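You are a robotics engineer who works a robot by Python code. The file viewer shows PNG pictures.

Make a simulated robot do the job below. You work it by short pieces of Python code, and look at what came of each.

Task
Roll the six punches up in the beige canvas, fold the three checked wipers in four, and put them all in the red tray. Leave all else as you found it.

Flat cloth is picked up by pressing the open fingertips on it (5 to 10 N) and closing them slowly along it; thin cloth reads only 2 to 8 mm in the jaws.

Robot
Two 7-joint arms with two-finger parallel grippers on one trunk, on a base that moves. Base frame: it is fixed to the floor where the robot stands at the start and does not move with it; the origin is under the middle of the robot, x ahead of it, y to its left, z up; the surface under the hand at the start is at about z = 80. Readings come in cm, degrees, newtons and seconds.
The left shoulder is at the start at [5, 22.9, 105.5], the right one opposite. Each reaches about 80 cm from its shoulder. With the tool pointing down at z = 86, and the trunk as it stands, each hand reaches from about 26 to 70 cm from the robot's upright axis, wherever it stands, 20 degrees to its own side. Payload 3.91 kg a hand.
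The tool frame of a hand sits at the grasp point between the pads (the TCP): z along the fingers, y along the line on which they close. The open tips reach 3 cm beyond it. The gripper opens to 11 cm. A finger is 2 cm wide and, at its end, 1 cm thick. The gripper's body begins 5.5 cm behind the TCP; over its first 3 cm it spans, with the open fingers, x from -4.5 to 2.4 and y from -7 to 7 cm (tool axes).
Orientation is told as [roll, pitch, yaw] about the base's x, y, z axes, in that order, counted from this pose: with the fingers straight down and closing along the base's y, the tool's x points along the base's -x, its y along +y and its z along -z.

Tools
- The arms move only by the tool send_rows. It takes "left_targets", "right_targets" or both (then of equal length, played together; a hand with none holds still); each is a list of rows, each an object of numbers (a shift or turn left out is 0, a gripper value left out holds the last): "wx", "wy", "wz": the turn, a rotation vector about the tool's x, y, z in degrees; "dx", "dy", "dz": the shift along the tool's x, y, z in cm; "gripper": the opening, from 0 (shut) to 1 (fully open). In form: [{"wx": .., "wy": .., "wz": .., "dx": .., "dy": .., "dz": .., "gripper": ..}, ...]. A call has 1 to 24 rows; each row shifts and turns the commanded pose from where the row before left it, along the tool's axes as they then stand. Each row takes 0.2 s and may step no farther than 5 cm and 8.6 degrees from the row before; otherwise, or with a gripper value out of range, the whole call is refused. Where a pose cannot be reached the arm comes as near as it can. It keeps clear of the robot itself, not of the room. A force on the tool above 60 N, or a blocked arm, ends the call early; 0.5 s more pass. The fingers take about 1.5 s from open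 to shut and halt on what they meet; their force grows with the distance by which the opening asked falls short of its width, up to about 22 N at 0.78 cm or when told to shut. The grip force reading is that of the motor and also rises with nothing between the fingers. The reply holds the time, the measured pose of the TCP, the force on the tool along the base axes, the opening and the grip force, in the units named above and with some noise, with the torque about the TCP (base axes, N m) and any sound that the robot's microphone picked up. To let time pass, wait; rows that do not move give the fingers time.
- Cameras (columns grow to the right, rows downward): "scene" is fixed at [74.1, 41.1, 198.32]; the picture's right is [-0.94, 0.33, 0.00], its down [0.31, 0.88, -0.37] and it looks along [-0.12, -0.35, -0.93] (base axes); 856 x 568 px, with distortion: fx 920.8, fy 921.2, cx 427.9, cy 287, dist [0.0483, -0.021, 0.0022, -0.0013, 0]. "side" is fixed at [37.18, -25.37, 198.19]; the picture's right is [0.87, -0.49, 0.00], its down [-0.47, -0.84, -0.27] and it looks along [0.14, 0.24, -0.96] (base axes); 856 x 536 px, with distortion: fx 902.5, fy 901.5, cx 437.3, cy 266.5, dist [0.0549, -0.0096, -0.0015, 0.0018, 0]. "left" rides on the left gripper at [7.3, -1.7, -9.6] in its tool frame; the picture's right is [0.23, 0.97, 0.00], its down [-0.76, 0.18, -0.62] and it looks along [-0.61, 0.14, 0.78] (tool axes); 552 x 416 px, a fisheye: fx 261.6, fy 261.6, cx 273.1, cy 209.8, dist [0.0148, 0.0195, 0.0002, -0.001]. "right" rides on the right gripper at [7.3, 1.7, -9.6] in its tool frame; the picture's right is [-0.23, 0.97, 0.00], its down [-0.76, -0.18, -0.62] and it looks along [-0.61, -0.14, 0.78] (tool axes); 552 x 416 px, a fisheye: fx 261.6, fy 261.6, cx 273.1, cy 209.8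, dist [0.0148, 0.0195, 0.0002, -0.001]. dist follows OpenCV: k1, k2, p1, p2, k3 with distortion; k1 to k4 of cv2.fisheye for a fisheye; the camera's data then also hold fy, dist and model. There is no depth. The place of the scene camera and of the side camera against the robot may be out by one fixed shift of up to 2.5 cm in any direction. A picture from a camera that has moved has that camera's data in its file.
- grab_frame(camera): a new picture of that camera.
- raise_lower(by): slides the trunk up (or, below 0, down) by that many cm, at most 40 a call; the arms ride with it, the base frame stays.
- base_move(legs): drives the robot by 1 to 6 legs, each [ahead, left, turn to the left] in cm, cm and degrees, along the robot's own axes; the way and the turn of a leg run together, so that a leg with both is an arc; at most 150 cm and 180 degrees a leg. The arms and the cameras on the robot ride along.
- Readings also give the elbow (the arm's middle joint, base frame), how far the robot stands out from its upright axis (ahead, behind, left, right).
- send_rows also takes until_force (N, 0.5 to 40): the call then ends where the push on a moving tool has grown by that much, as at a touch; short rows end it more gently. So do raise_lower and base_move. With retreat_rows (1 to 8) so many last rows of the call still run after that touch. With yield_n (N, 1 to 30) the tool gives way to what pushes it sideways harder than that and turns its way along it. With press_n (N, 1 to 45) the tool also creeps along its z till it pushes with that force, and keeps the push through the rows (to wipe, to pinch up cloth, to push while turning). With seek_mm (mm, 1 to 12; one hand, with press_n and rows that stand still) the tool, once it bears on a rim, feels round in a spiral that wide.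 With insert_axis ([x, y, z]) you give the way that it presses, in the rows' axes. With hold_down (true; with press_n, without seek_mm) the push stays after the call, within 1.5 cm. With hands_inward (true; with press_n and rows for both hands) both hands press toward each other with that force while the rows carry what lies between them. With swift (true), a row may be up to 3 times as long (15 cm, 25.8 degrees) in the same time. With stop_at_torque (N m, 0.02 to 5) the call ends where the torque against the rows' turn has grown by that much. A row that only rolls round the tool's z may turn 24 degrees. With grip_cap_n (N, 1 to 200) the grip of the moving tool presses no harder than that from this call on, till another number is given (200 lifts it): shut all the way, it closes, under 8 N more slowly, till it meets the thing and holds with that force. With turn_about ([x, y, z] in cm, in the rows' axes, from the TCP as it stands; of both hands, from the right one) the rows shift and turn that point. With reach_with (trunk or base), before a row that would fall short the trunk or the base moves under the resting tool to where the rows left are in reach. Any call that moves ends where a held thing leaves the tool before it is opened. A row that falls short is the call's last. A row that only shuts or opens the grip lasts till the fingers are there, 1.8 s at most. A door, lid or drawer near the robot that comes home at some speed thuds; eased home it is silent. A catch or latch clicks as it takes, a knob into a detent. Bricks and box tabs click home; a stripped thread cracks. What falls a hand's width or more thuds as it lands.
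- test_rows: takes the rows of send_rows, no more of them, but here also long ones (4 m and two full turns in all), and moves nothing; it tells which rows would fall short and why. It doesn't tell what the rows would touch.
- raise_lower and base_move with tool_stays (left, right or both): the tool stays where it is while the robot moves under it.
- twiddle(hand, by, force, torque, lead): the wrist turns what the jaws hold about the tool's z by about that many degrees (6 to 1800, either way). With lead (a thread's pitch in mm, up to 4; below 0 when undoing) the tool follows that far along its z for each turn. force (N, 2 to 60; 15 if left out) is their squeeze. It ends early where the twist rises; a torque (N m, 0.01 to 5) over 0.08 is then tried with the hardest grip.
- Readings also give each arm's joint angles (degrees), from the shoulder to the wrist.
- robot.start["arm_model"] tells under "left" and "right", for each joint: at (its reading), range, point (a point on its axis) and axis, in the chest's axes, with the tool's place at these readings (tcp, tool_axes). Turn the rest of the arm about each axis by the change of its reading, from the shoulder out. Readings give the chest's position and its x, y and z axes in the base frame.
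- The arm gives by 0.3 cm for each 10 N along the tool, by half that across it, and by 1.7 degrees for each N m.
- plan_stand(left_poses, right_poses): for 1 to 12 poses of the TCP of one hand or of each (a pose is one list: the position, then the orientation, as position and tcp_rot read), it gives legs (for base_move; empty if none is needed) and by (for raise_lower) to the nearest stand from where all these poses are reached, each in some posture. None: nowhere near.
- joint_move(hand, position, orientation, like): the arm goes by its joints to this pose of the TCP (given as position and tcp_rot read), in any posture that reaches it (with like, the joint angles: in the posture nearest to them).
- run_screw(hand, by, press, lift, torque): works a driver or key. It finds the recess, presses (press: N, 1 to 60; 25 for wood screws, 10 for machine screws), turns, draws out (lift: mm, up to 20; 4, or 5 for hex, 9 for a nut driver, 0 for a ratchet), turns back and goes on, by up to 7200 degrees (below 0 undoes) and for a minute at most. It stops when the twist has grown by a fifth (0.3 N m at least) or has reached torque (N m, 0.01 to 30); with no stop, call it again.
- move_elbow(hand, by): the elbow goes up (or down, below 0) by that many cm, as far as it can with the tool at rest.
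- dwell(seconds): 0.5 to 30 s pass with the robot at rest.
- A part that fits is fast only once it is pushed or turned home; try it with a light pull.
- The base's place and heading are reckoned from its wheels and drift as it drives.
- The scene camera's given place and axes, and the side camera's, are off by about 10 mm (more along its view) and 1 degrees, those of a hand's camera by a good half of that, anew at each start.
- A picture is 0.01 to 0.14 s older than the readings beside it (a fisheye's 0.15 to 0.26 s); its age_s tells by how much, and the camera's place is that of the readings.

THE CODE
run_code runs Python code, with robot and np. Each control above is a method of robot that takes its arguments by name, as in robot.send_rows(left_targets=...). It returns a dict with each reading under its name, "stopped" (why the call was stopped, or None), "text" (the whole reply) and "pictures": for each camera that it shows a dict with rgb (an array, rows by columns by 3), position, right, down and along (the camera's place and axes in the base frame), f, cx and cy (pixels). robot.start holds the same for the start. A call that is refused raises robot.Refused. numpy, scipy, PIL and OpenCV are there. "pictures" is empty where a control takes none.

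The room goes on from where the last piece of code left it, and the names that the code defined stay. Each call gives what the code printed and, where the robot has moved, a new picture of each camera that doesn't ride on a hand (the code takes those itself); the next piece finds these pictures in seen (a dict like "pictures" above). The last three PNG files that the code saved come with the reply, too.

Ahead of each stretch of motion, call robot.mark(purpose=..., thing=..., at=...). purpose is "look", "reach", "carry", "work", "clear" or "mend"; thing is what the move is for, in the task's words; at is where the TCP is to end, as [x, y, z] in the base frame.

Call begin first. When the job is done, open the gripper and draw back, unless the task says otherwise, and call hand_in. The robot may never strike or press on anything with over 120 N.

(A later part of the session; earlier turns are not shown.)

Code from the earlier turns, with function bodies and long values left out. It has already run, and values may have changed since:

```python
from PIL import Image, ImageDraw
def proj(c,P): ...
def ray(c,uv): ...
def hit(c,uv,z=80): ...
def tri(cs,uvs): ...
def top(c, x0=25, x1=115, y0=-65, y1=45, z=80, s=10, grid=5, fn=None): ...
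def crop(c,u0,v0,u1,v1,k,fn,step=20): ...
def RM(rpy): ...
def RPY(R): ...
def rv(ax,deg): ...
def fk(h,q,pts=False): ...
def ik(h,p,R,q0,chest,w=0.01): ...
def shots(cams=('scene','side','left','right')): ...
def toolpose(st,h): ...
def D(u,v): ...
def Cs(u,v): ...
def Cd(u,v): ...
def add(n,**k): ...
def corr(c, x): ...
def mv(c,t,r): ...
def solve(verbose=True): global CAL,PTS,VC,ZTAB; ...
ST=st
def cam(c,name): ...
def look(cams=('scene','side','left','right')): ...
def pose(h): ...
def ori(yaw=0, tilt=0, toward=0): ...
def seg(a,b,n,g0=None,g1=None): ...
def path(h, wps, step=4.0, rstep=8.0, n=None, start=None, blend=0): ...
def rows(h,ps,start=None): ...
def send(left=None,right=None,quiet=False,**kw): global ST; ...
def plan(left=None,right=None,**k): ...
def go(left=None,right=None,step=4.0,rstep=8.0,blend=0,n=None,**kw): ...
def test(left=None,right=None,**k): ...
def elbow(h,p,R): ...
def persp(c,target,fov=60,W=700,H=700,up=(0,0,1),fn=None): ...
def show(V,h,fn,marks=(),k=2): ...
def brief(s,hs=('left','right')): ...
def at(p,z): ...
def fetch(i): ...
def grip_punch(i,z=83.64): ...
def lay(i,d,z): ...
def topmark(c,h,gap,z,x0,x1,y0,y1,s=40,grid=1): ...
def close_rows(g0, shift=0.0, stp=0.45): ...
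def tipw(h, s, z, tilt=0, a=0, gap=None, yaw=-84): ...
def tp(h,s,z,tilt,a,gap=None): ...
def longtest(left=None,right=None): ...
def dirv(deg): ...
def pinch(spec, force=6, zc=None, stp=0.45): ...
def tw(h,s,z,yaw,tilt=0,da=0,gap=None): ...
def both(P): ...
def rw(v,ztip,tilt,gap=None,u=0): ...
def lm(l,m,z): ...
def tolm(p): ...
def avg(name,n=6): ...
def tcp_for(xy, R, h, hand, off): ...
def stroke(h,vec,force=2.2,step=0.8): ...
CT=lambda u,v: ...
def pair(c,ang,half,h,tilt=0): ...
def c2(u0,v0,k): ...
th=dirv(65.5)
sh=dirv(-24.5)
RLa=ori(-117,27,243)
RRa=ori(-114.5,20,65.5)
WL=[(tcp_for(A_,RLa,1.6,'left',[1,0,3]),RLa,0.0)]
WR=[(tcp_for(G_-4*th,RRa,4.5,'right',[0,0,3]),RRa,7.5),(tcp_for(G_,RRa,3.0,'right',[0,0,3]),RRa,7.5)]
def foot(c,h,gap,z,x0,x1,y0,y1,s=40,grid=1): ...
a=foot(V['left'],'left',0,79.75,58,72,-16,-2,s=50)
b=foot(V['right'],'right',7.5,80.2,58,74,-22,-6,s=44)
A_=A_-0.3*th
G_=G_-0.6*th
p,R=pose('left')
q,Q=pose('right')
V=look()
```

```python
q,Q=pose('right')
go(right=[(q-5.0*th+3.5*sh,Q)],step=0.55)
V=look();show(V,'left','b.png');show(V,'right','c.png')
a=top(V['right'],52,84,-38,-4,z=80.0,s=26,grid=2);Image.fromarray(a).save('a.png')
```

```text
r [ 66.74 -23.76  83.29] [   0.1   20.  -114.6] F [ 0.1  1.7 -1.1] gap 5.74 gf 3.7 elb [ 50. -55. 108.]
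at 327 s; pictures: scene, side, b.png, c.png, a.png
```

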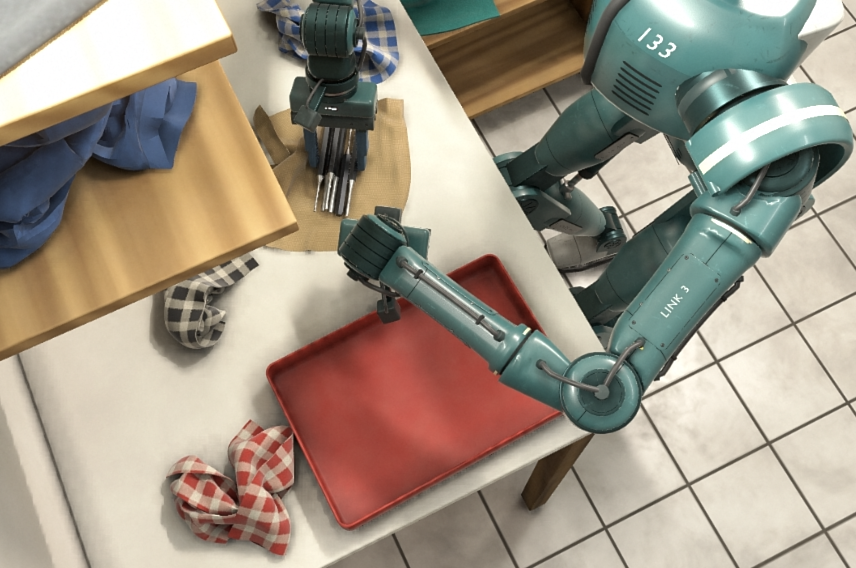

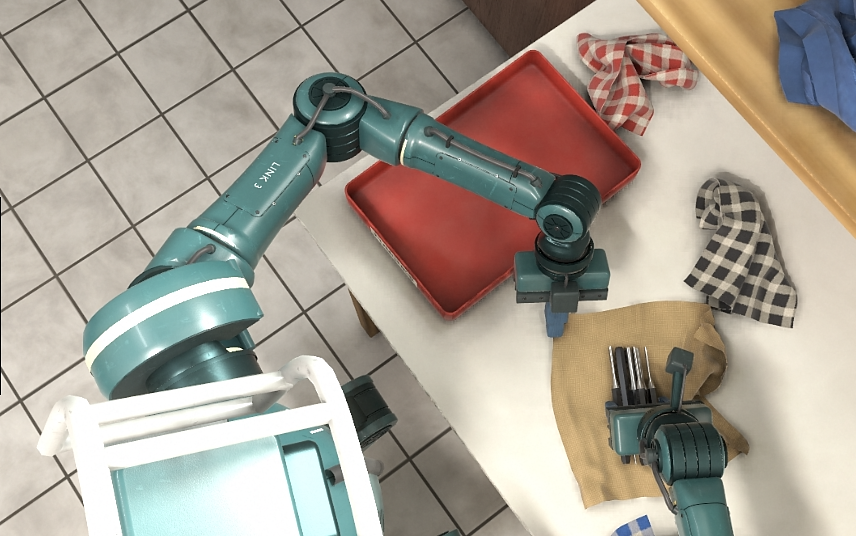

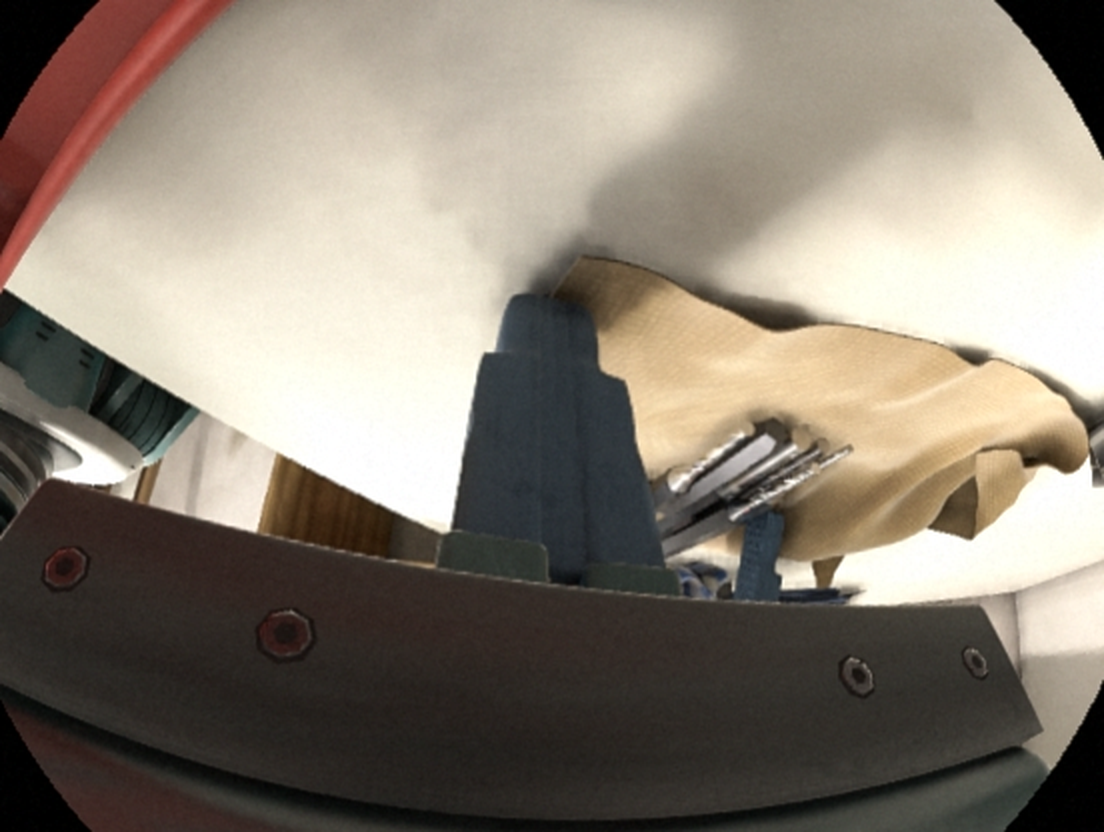

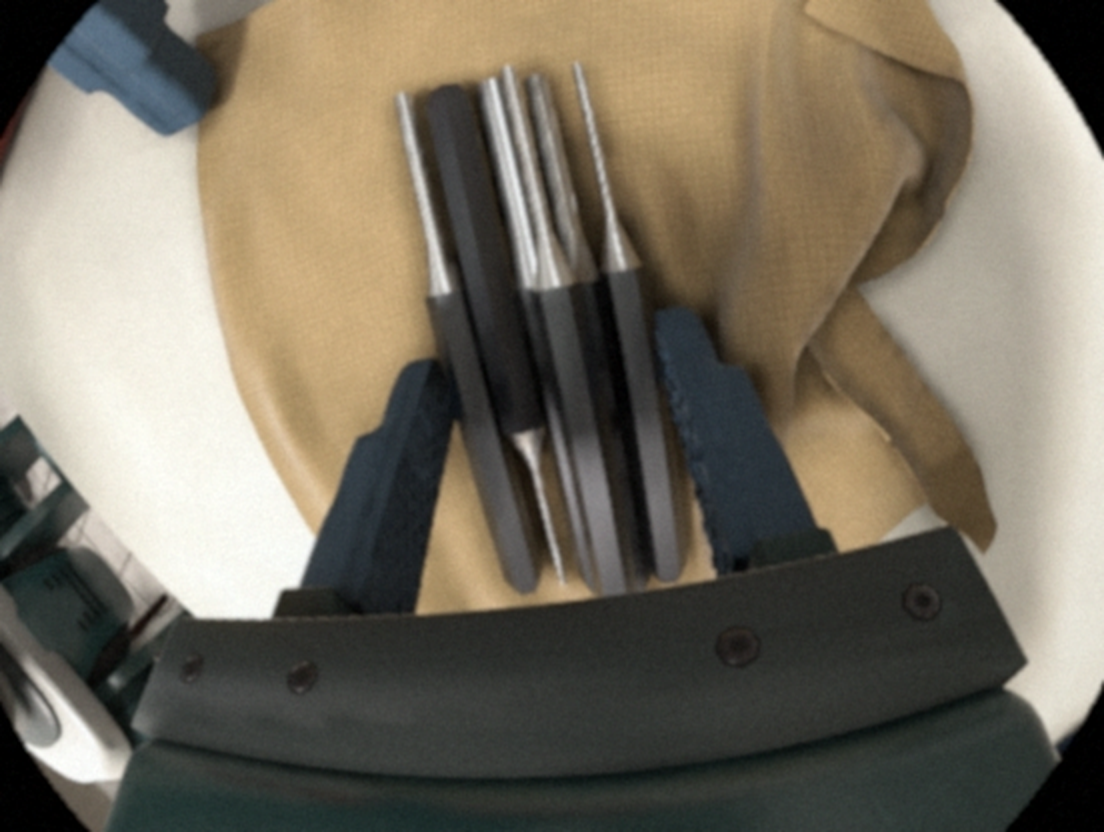

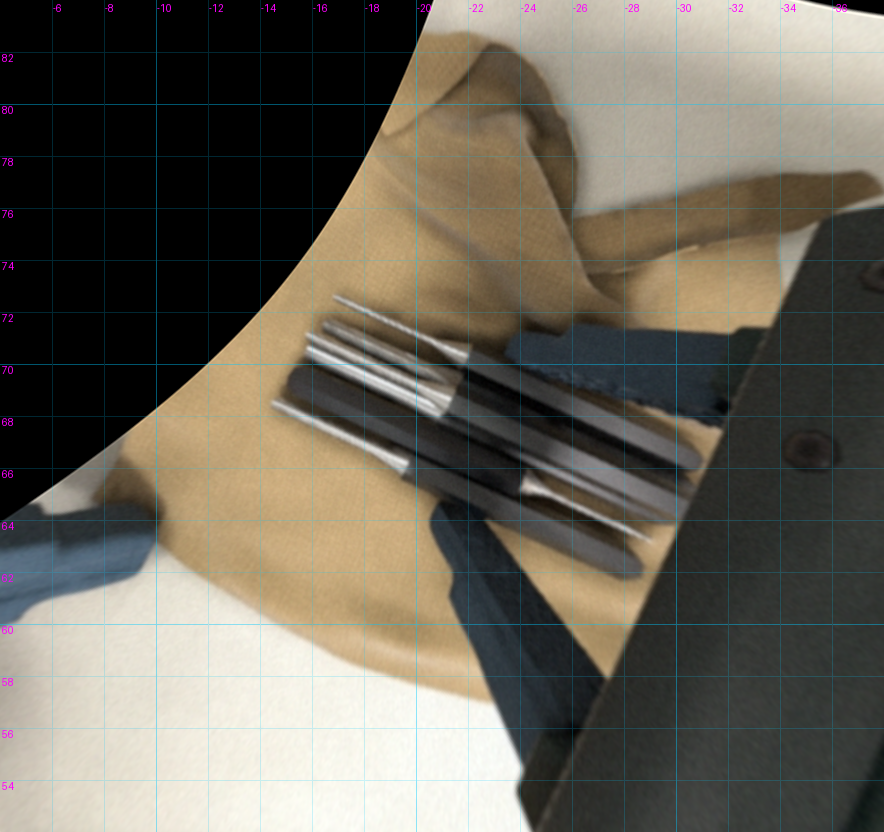

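```python
q,Q=pose('right')
go(right=[(q+0.85*th,Q)],step=0.45,quiet=True)
send(right=[{'gripper':6.6/11},{}],grip_cap_n=200,quiet=True)
q,Q=pose('right');p,R=pose('left')
uL=dirv(-70);uR=dirv(30)
PL=(np.array([65.1,-7.1,0])+3.3*uL)[:2];PR=(np.array([55.0,-30.15,0])+3.3*uR)[:2];RL=ori(-70);RR=ori(-150)
robot.mark(purpose='reach',thing='near corners of the canvas',at=[PL[0],PL[1],83.35])
go(right=[(q+[-0.3,-0.6,3.5],Q,6.6),(np.array([61,-27,87.5]),ori(-132,8,65),3.6),(at(PR,85.0),RR,3.6)],left=[(p+[0,0.3,2.5],R,3.6),(np.array([65.3,-8.5,87]),ori(-95,12,243),3.6),(at(PL,85.3),RL,3.6)],step=2.2,blend=0.5)
V=look()
a=topmark(V['left'],'left',3.6,79.9,58,76,-20,-2,s=36,grid=2)
b=topmark(V['right'],'right',3.6,79.7,51,69,-37,-19,s=36,grid=2)
Image.fromarray(np.hstack([a,b])).save('a.png')
a=top(V['side'],50,90,-40,0,z=80.2,s=24,grid=2);Image.fromarray(a).save('b.png')
```

```text
l [ 66.29 -10.12  85.09] [ -0.1   0.1 -69.8] F [-0.1  0.3  0.1] gap 3.59 gf 0.1 elb [ 54.  17. 104.]
  r [ 57.86 -28.62  84.96] [   0.     0.  -150.3] F [0.3 0.4 0.3] gap 3.63 gf 0.0 elb [ 48. -56. 112.]
at 333 s; pictures: scene, side, a.png, b.png
```

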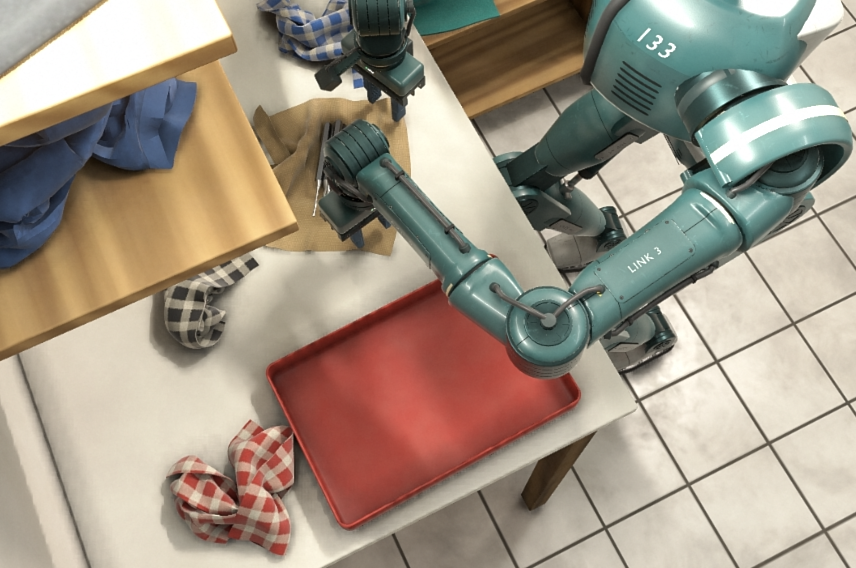

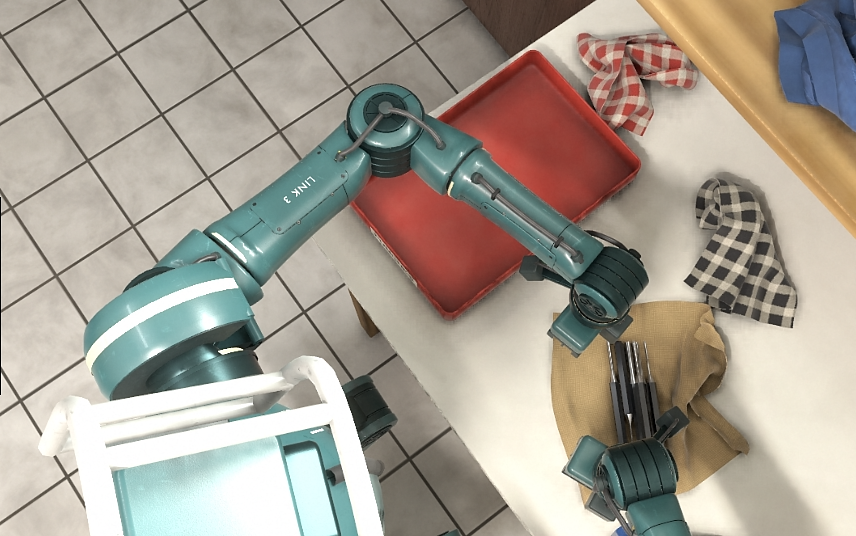

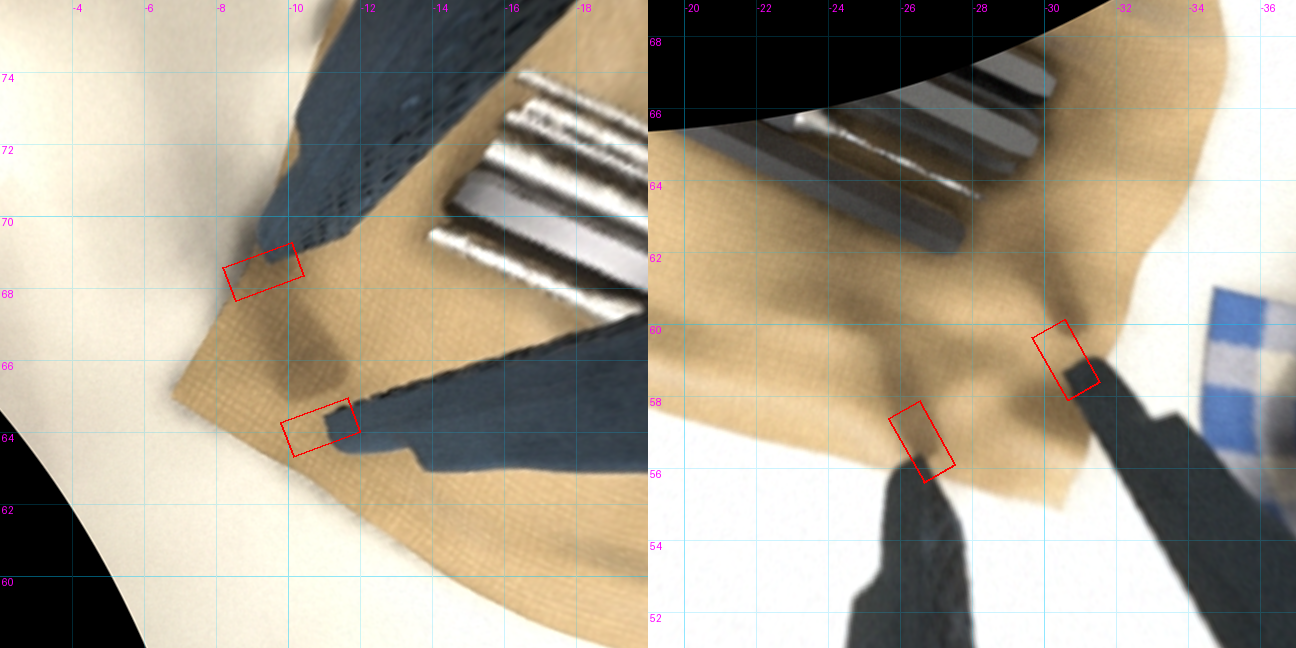

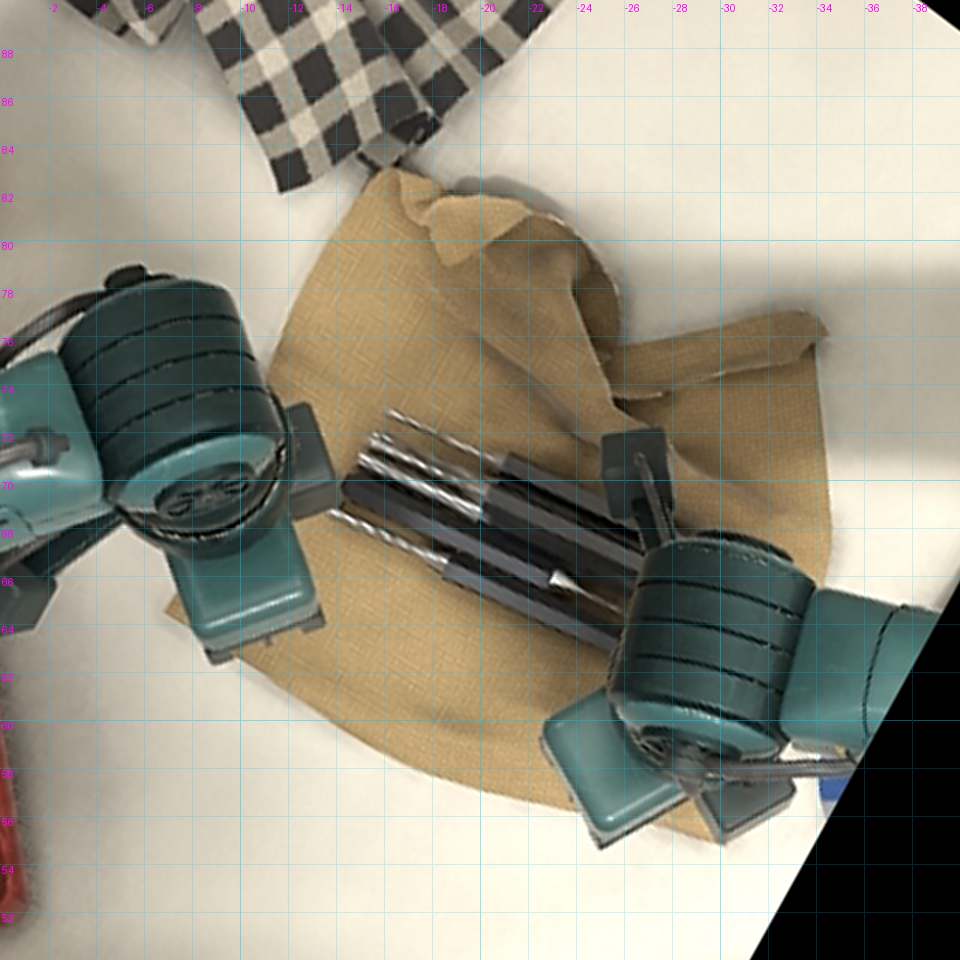

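```python
a67=dirv(67)
pinch({'left':(np.array([66.0,-10.1]),ori(-73),3.6,-1.0*a67),'right':(np.array([57.8,-28.75]),RR,3.6,0.9*a67)},force=6.5)
if 0.1<ST['left_finger_gap']<0.5 and 0.1<ST['right_finger_gap']<0.5:
    robot.mark(purpose='work',thing='canvas with the punches, drawn nearer',at=[54.2,-8.4,83.9])
    p,R=pose('left');q,Q=pose('right')
    go(left=[(at(p,84.05),R),(at([54.1,-8.4],84.05),ori(-57))],right=[(at(q,83.65),Q),(at([51.6,-26.7],83.65),ori(-137))],step=0.9)
V=look();show(V,'right','b.png')
a=top(V['side'],44,84,-38,2,z=80.1,s=22,grid=2);b=top(V['scene'],44,84,-38,2,z=80.1,s=22,grid=2)
Image.fromarray(a).save('a.png');Image.fromarray(b).save('c.png')
```

```text
l [ 65.97 -10.13  83.32] [  0.1   0.1 -72.8] F [-0.8  0.9  6.4] gap 3.59 gf 0.0 elb [ 53.  17. 103.]
  r [ 57.83 -28.69  82.9 ] [  -0.1    0.1 -149.6] F [ 0.4 -0.2  3.7] gap 3.63 gf 0.0 elb [ 49. -56. 111.]
  l [ 65.5  -11.05  83.32] [  0.2   0.1 -73. ] F [0.7 1.1 5.3] gap 0.18 gf 21.7 elb [ 54.  16. 103.]
  r [ 58.18 -27.9   82.91] [   0.     0.3 -149.8] F [-0.8 -1.1  6.8] gap 0.18 gf 21.8 elb [ 49. -55. 111.]
  l [54.1  -8.37 83.74] [ -0.2  -0.1 -57.3] F [ 0.9 -0.6 -0.3] gap 0.18 gf 21.9 elb [ 52.  22. 102.]
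  r [ 51.61 -26.7   83.43] [  -0.2    0.  -137.1] F [1.1 0.7 0. ] gap 0.18 gf 22.3 elb [ 49. -55. 111.]
at 340 s; pictures: scene, side, b.png, a.png, c.png
```

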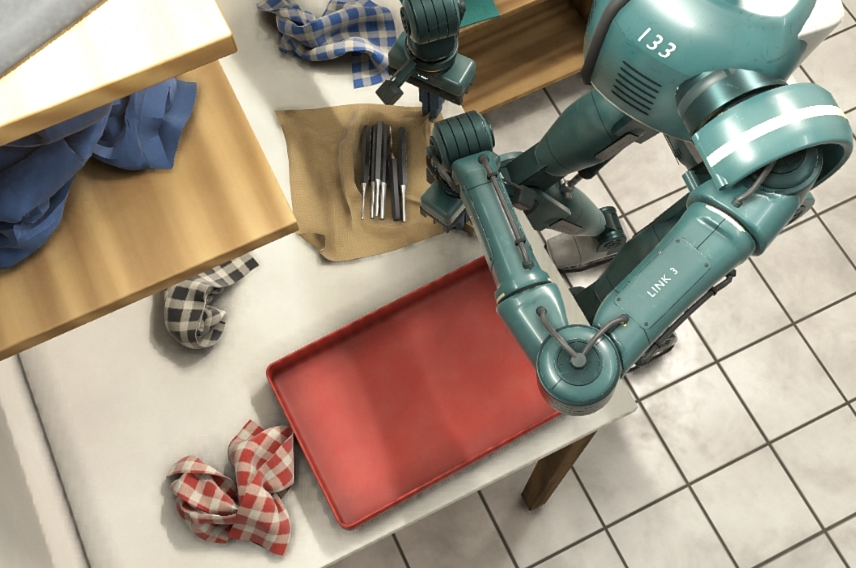

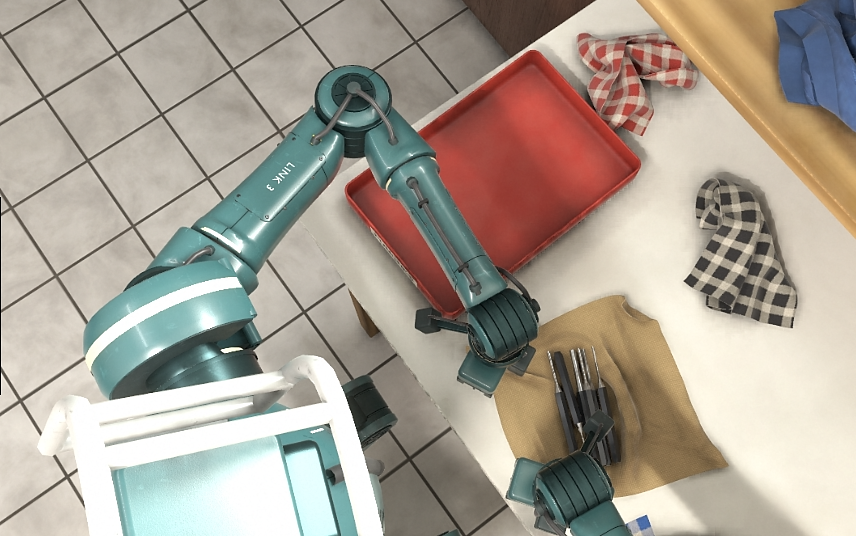

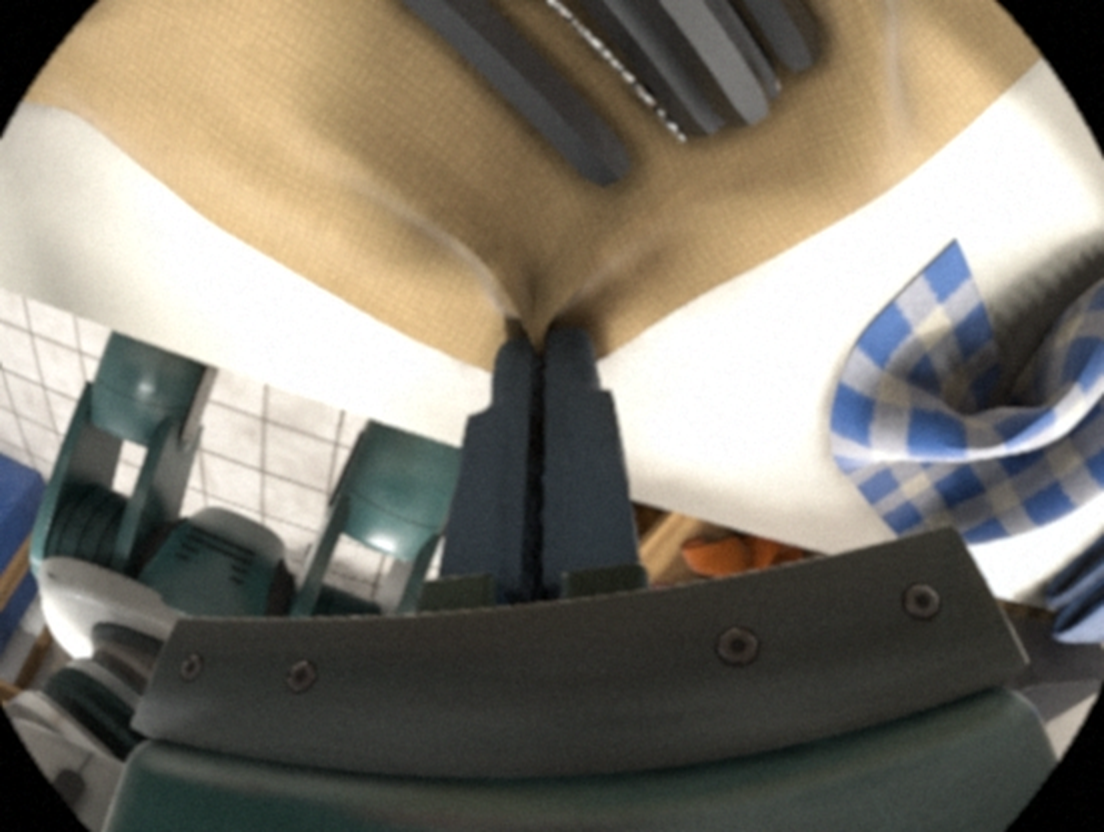

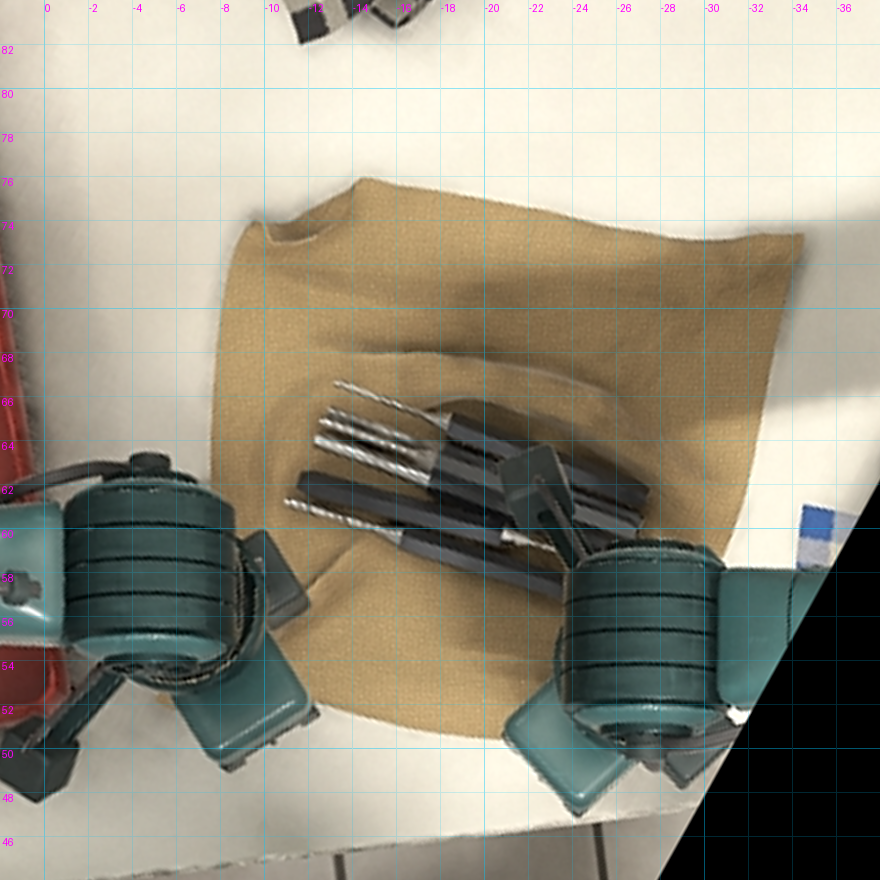

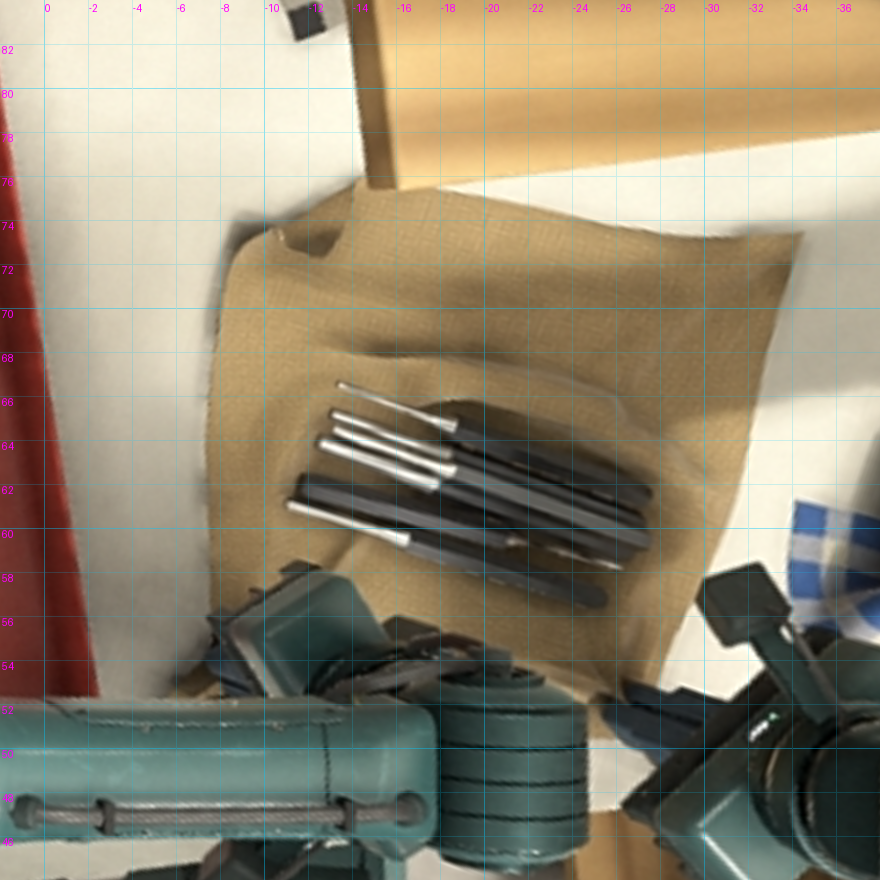

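```python
M=np.array([59.1,-18.2,0]);nn=dirv(-14);tt=dirv(76)
aL=[(-6.4,2.2),(-4.9,4.2),(-2.3,5.9),(0.8,6.2),(3.4,5.3),(5.0,3.8),(5.5,2.4)]
aR=[(-4.6,2.0),(-3.4,3.8),(-1.4,5.0),(0.9,5.2),(2.7,4.5),(3.8,3.5),(4.2,2.5)]
ss=[0.08,0.22,0.42,0.62,0.82,0.95,1.0]
WL=[(at(M+n*nn+(8.3-0.55*min(1,2*s))*tt,83.3+h),ori(-57-72*s)) for (n,h),s in zip(aL,ss)]
WR=[(at(M+n*nn+(-10.05+0.75*min(1,2*s))*tt,82.9+h),ori(-137+66*s)) for (n,h),s in zip(aR,ss)]
robot.mark(purpose='work',thing='near flap of the canvas over the punches',at=list(WL[-1][0]))
test(left=WL,right=WR,step=1.2,rstep=5,blend=0.4)
go(left=WL,right=WR,step=1.2,rstep=5,blend=0.4)
V=look();show(V,'right','b.png');show(V,'left','c.png')
a=top(V['side'],48,80,-38,-2,z=81,s=20,grid=2);b=top(V['scene'],48,80,-38,-2,z=81,s=20,grid=2)
Image.fromarray(np.hstack([a,b])).save('a.png')
```

```text
16 every row is in reach
  l [ 66.3  -12.05  85.71] [   0.1    0.2 -128.7] F [-0.7 -1.1  1.2] gap 0.18 gf 21.9 elb [ 54.  15. 104.]
  r [ 60.93 -28.19  85.42] [ -0.1   0.1 -70.9] F [0.  1.  1.5] gap 0.18 gf 21.4 elb [ 49. -55. 110.]
at 344 s; pictures: scene, side, b.png, c.png, a.png
```

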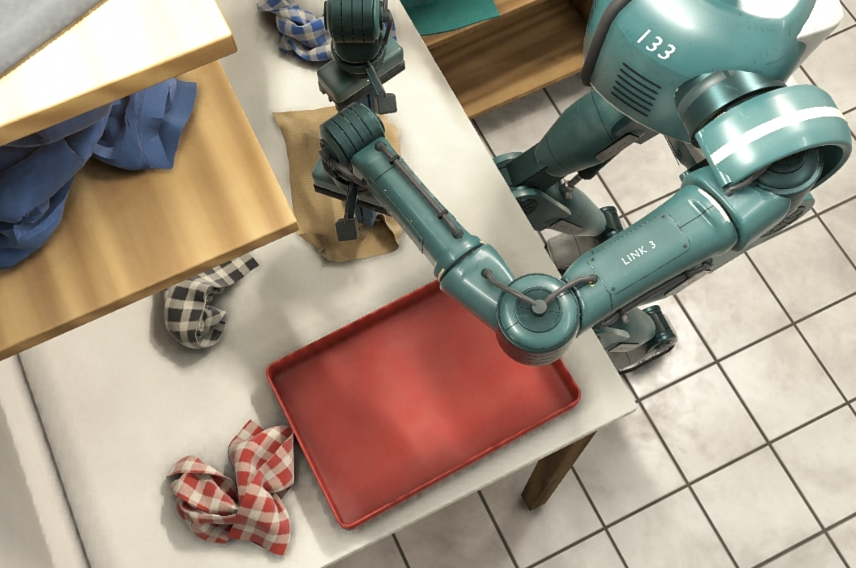

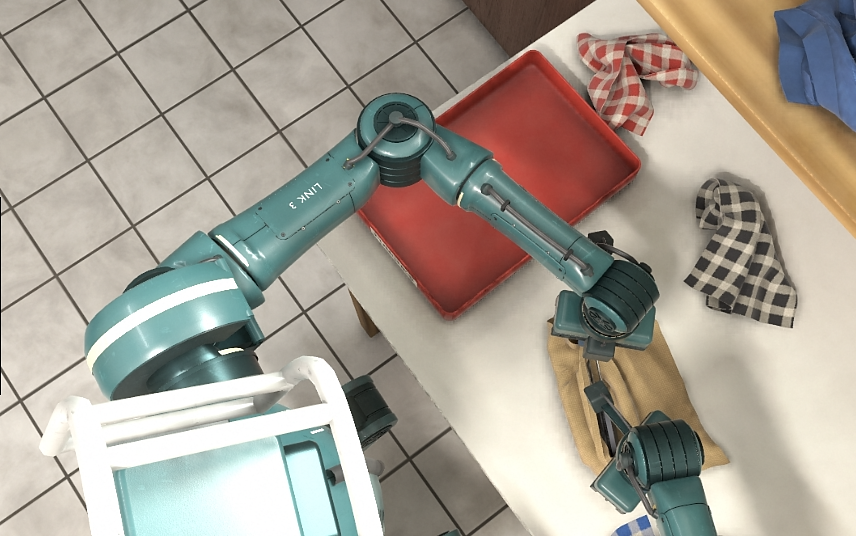

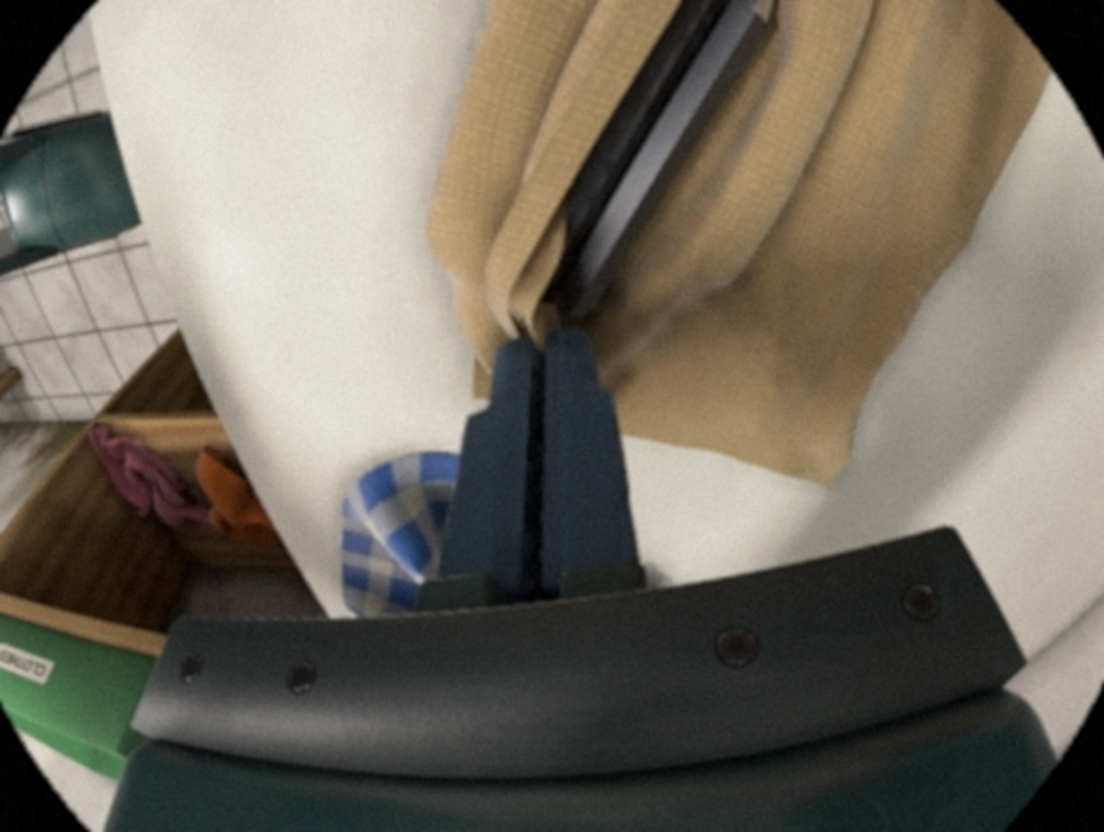

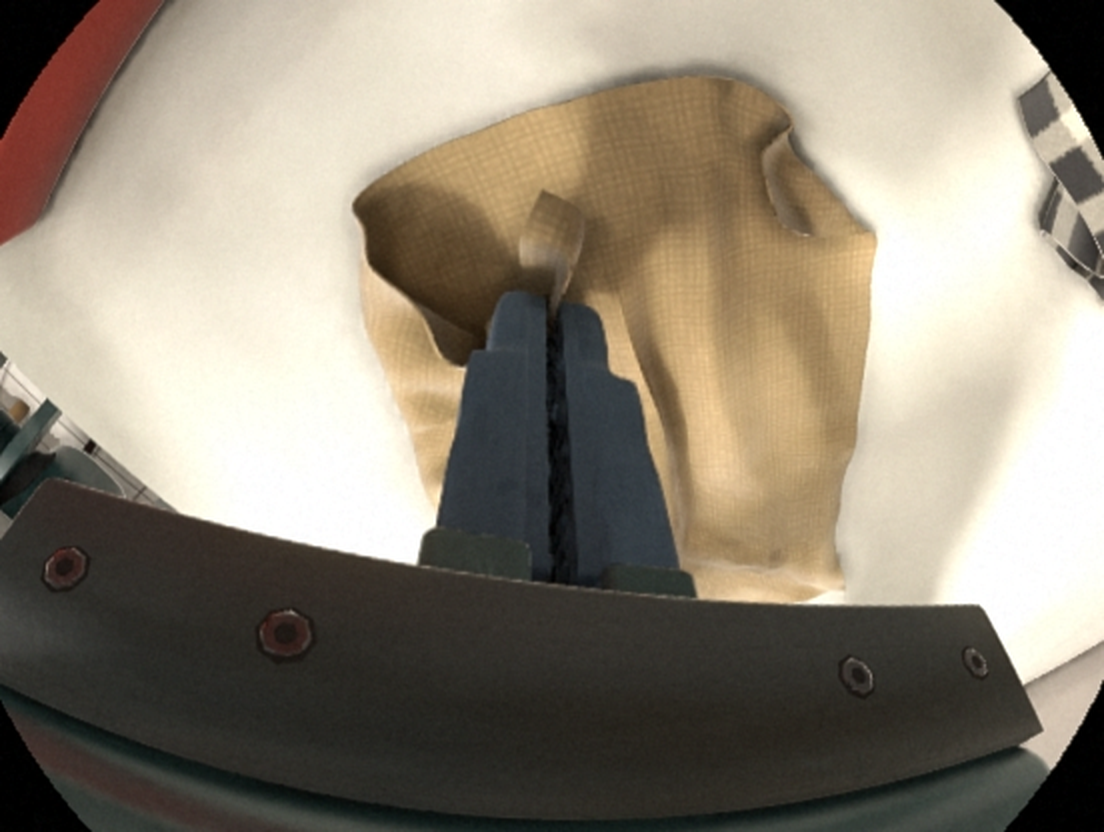

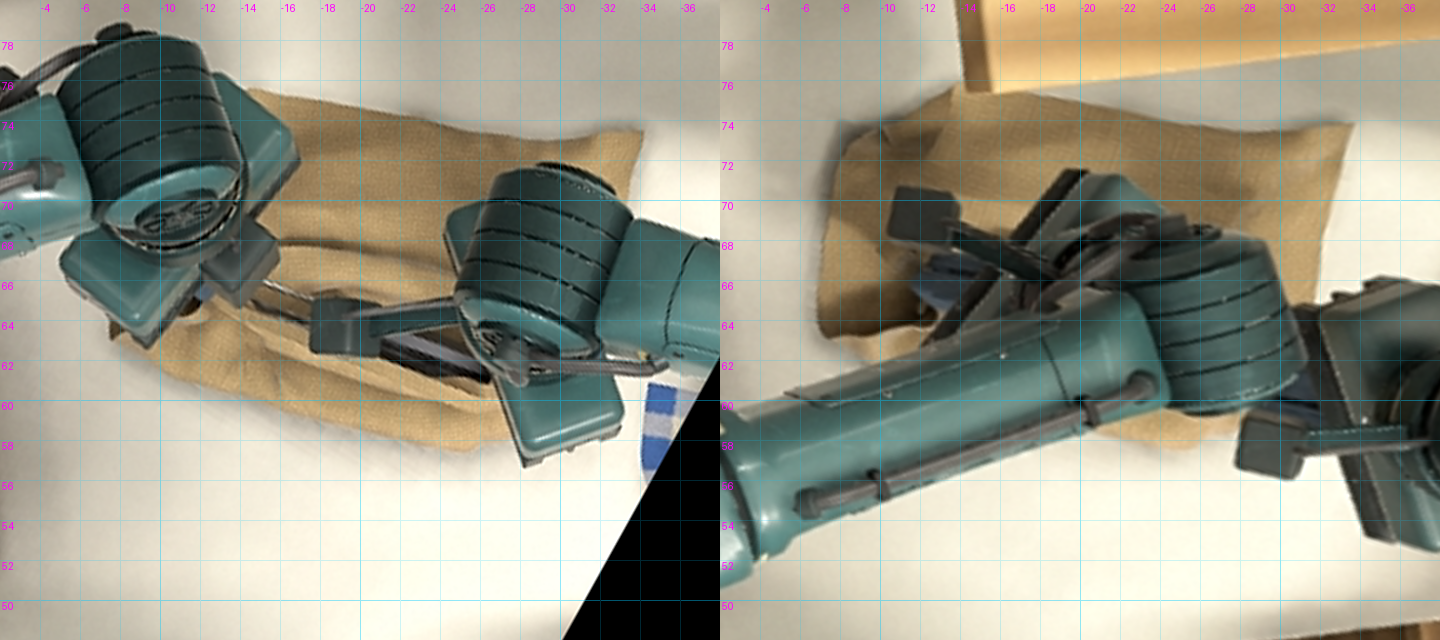

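```python
p,R=pose('left');q,Q=pose('right')
go(left=[(p+0.5*nn+[0,0,0.6],R),(p+1.2*nn-0.2*tt+[0,0,0.3],R)],right=[(q+0.6*nn+[0,0,0.6],Q),(q+1.4*nn+0.2*tt+[0,0,0.3],Q)],step=0.5)
robot.mark(purpose='clear',thing='canvas',at=[71,-8,89])
send(left=[{'gripper':2.4/11},{}],right=[{'gripper':2.4/11},{}],quiet=True)
p,R=pose('left');q,Q=pose('right')
go(left=[(p+[0.3,0.2,2.8],R,2.4),(np.array([71.5,-7.5,89.5]),ori(-130),3.4)],right=[(q+[0.3,-0.2,2.8],Q,2.4),(np.array([70.5,-33,88.5]),ori(-58),3.6)],step=2,blend=0.5)
V=look();show(V,'right','b.png');show(V,'left','c.png')
a=top(V['side'],50,82,-38,-2,z=80.2,s=20,grid=2);b=top(V['scene'],50,82,-38,-2,z=80.2,s=20,grid=2)
Image.fromarray(np.hstack([a,b])).save('a.png')
```

```text
l [ 67.4  -12.5   85.96] [   0.1    0.3 -128.7] F [-0.2 -0.3 -0.1] gap 0.18 gf 22.6 elb [ 54.  15. 104.]
  r [ 62.32 -28.31  85.66] [ -0.5  -0.2 -70.5] F [-0.1  0.7  0.4] gap 0.18 gf 22.1 elb [ 50. -55. 110.]
  l [71.48 -7.5  89.53] [   0.    -0.2 -130.2] F [-0.1 -0.1 -0.1] gap 3.4 gf 0.0 elb [ 54.  17. 106.]
  r [ 70.43 -33.04  88.53] [  0.    0.  -58.1] F [0.2 0.5 0. ] gap 3.59 gf 0.0 elb [ 50. -55. 111.]
at 348 s; pictures: scene, side, b.png, c.png, a.png
```

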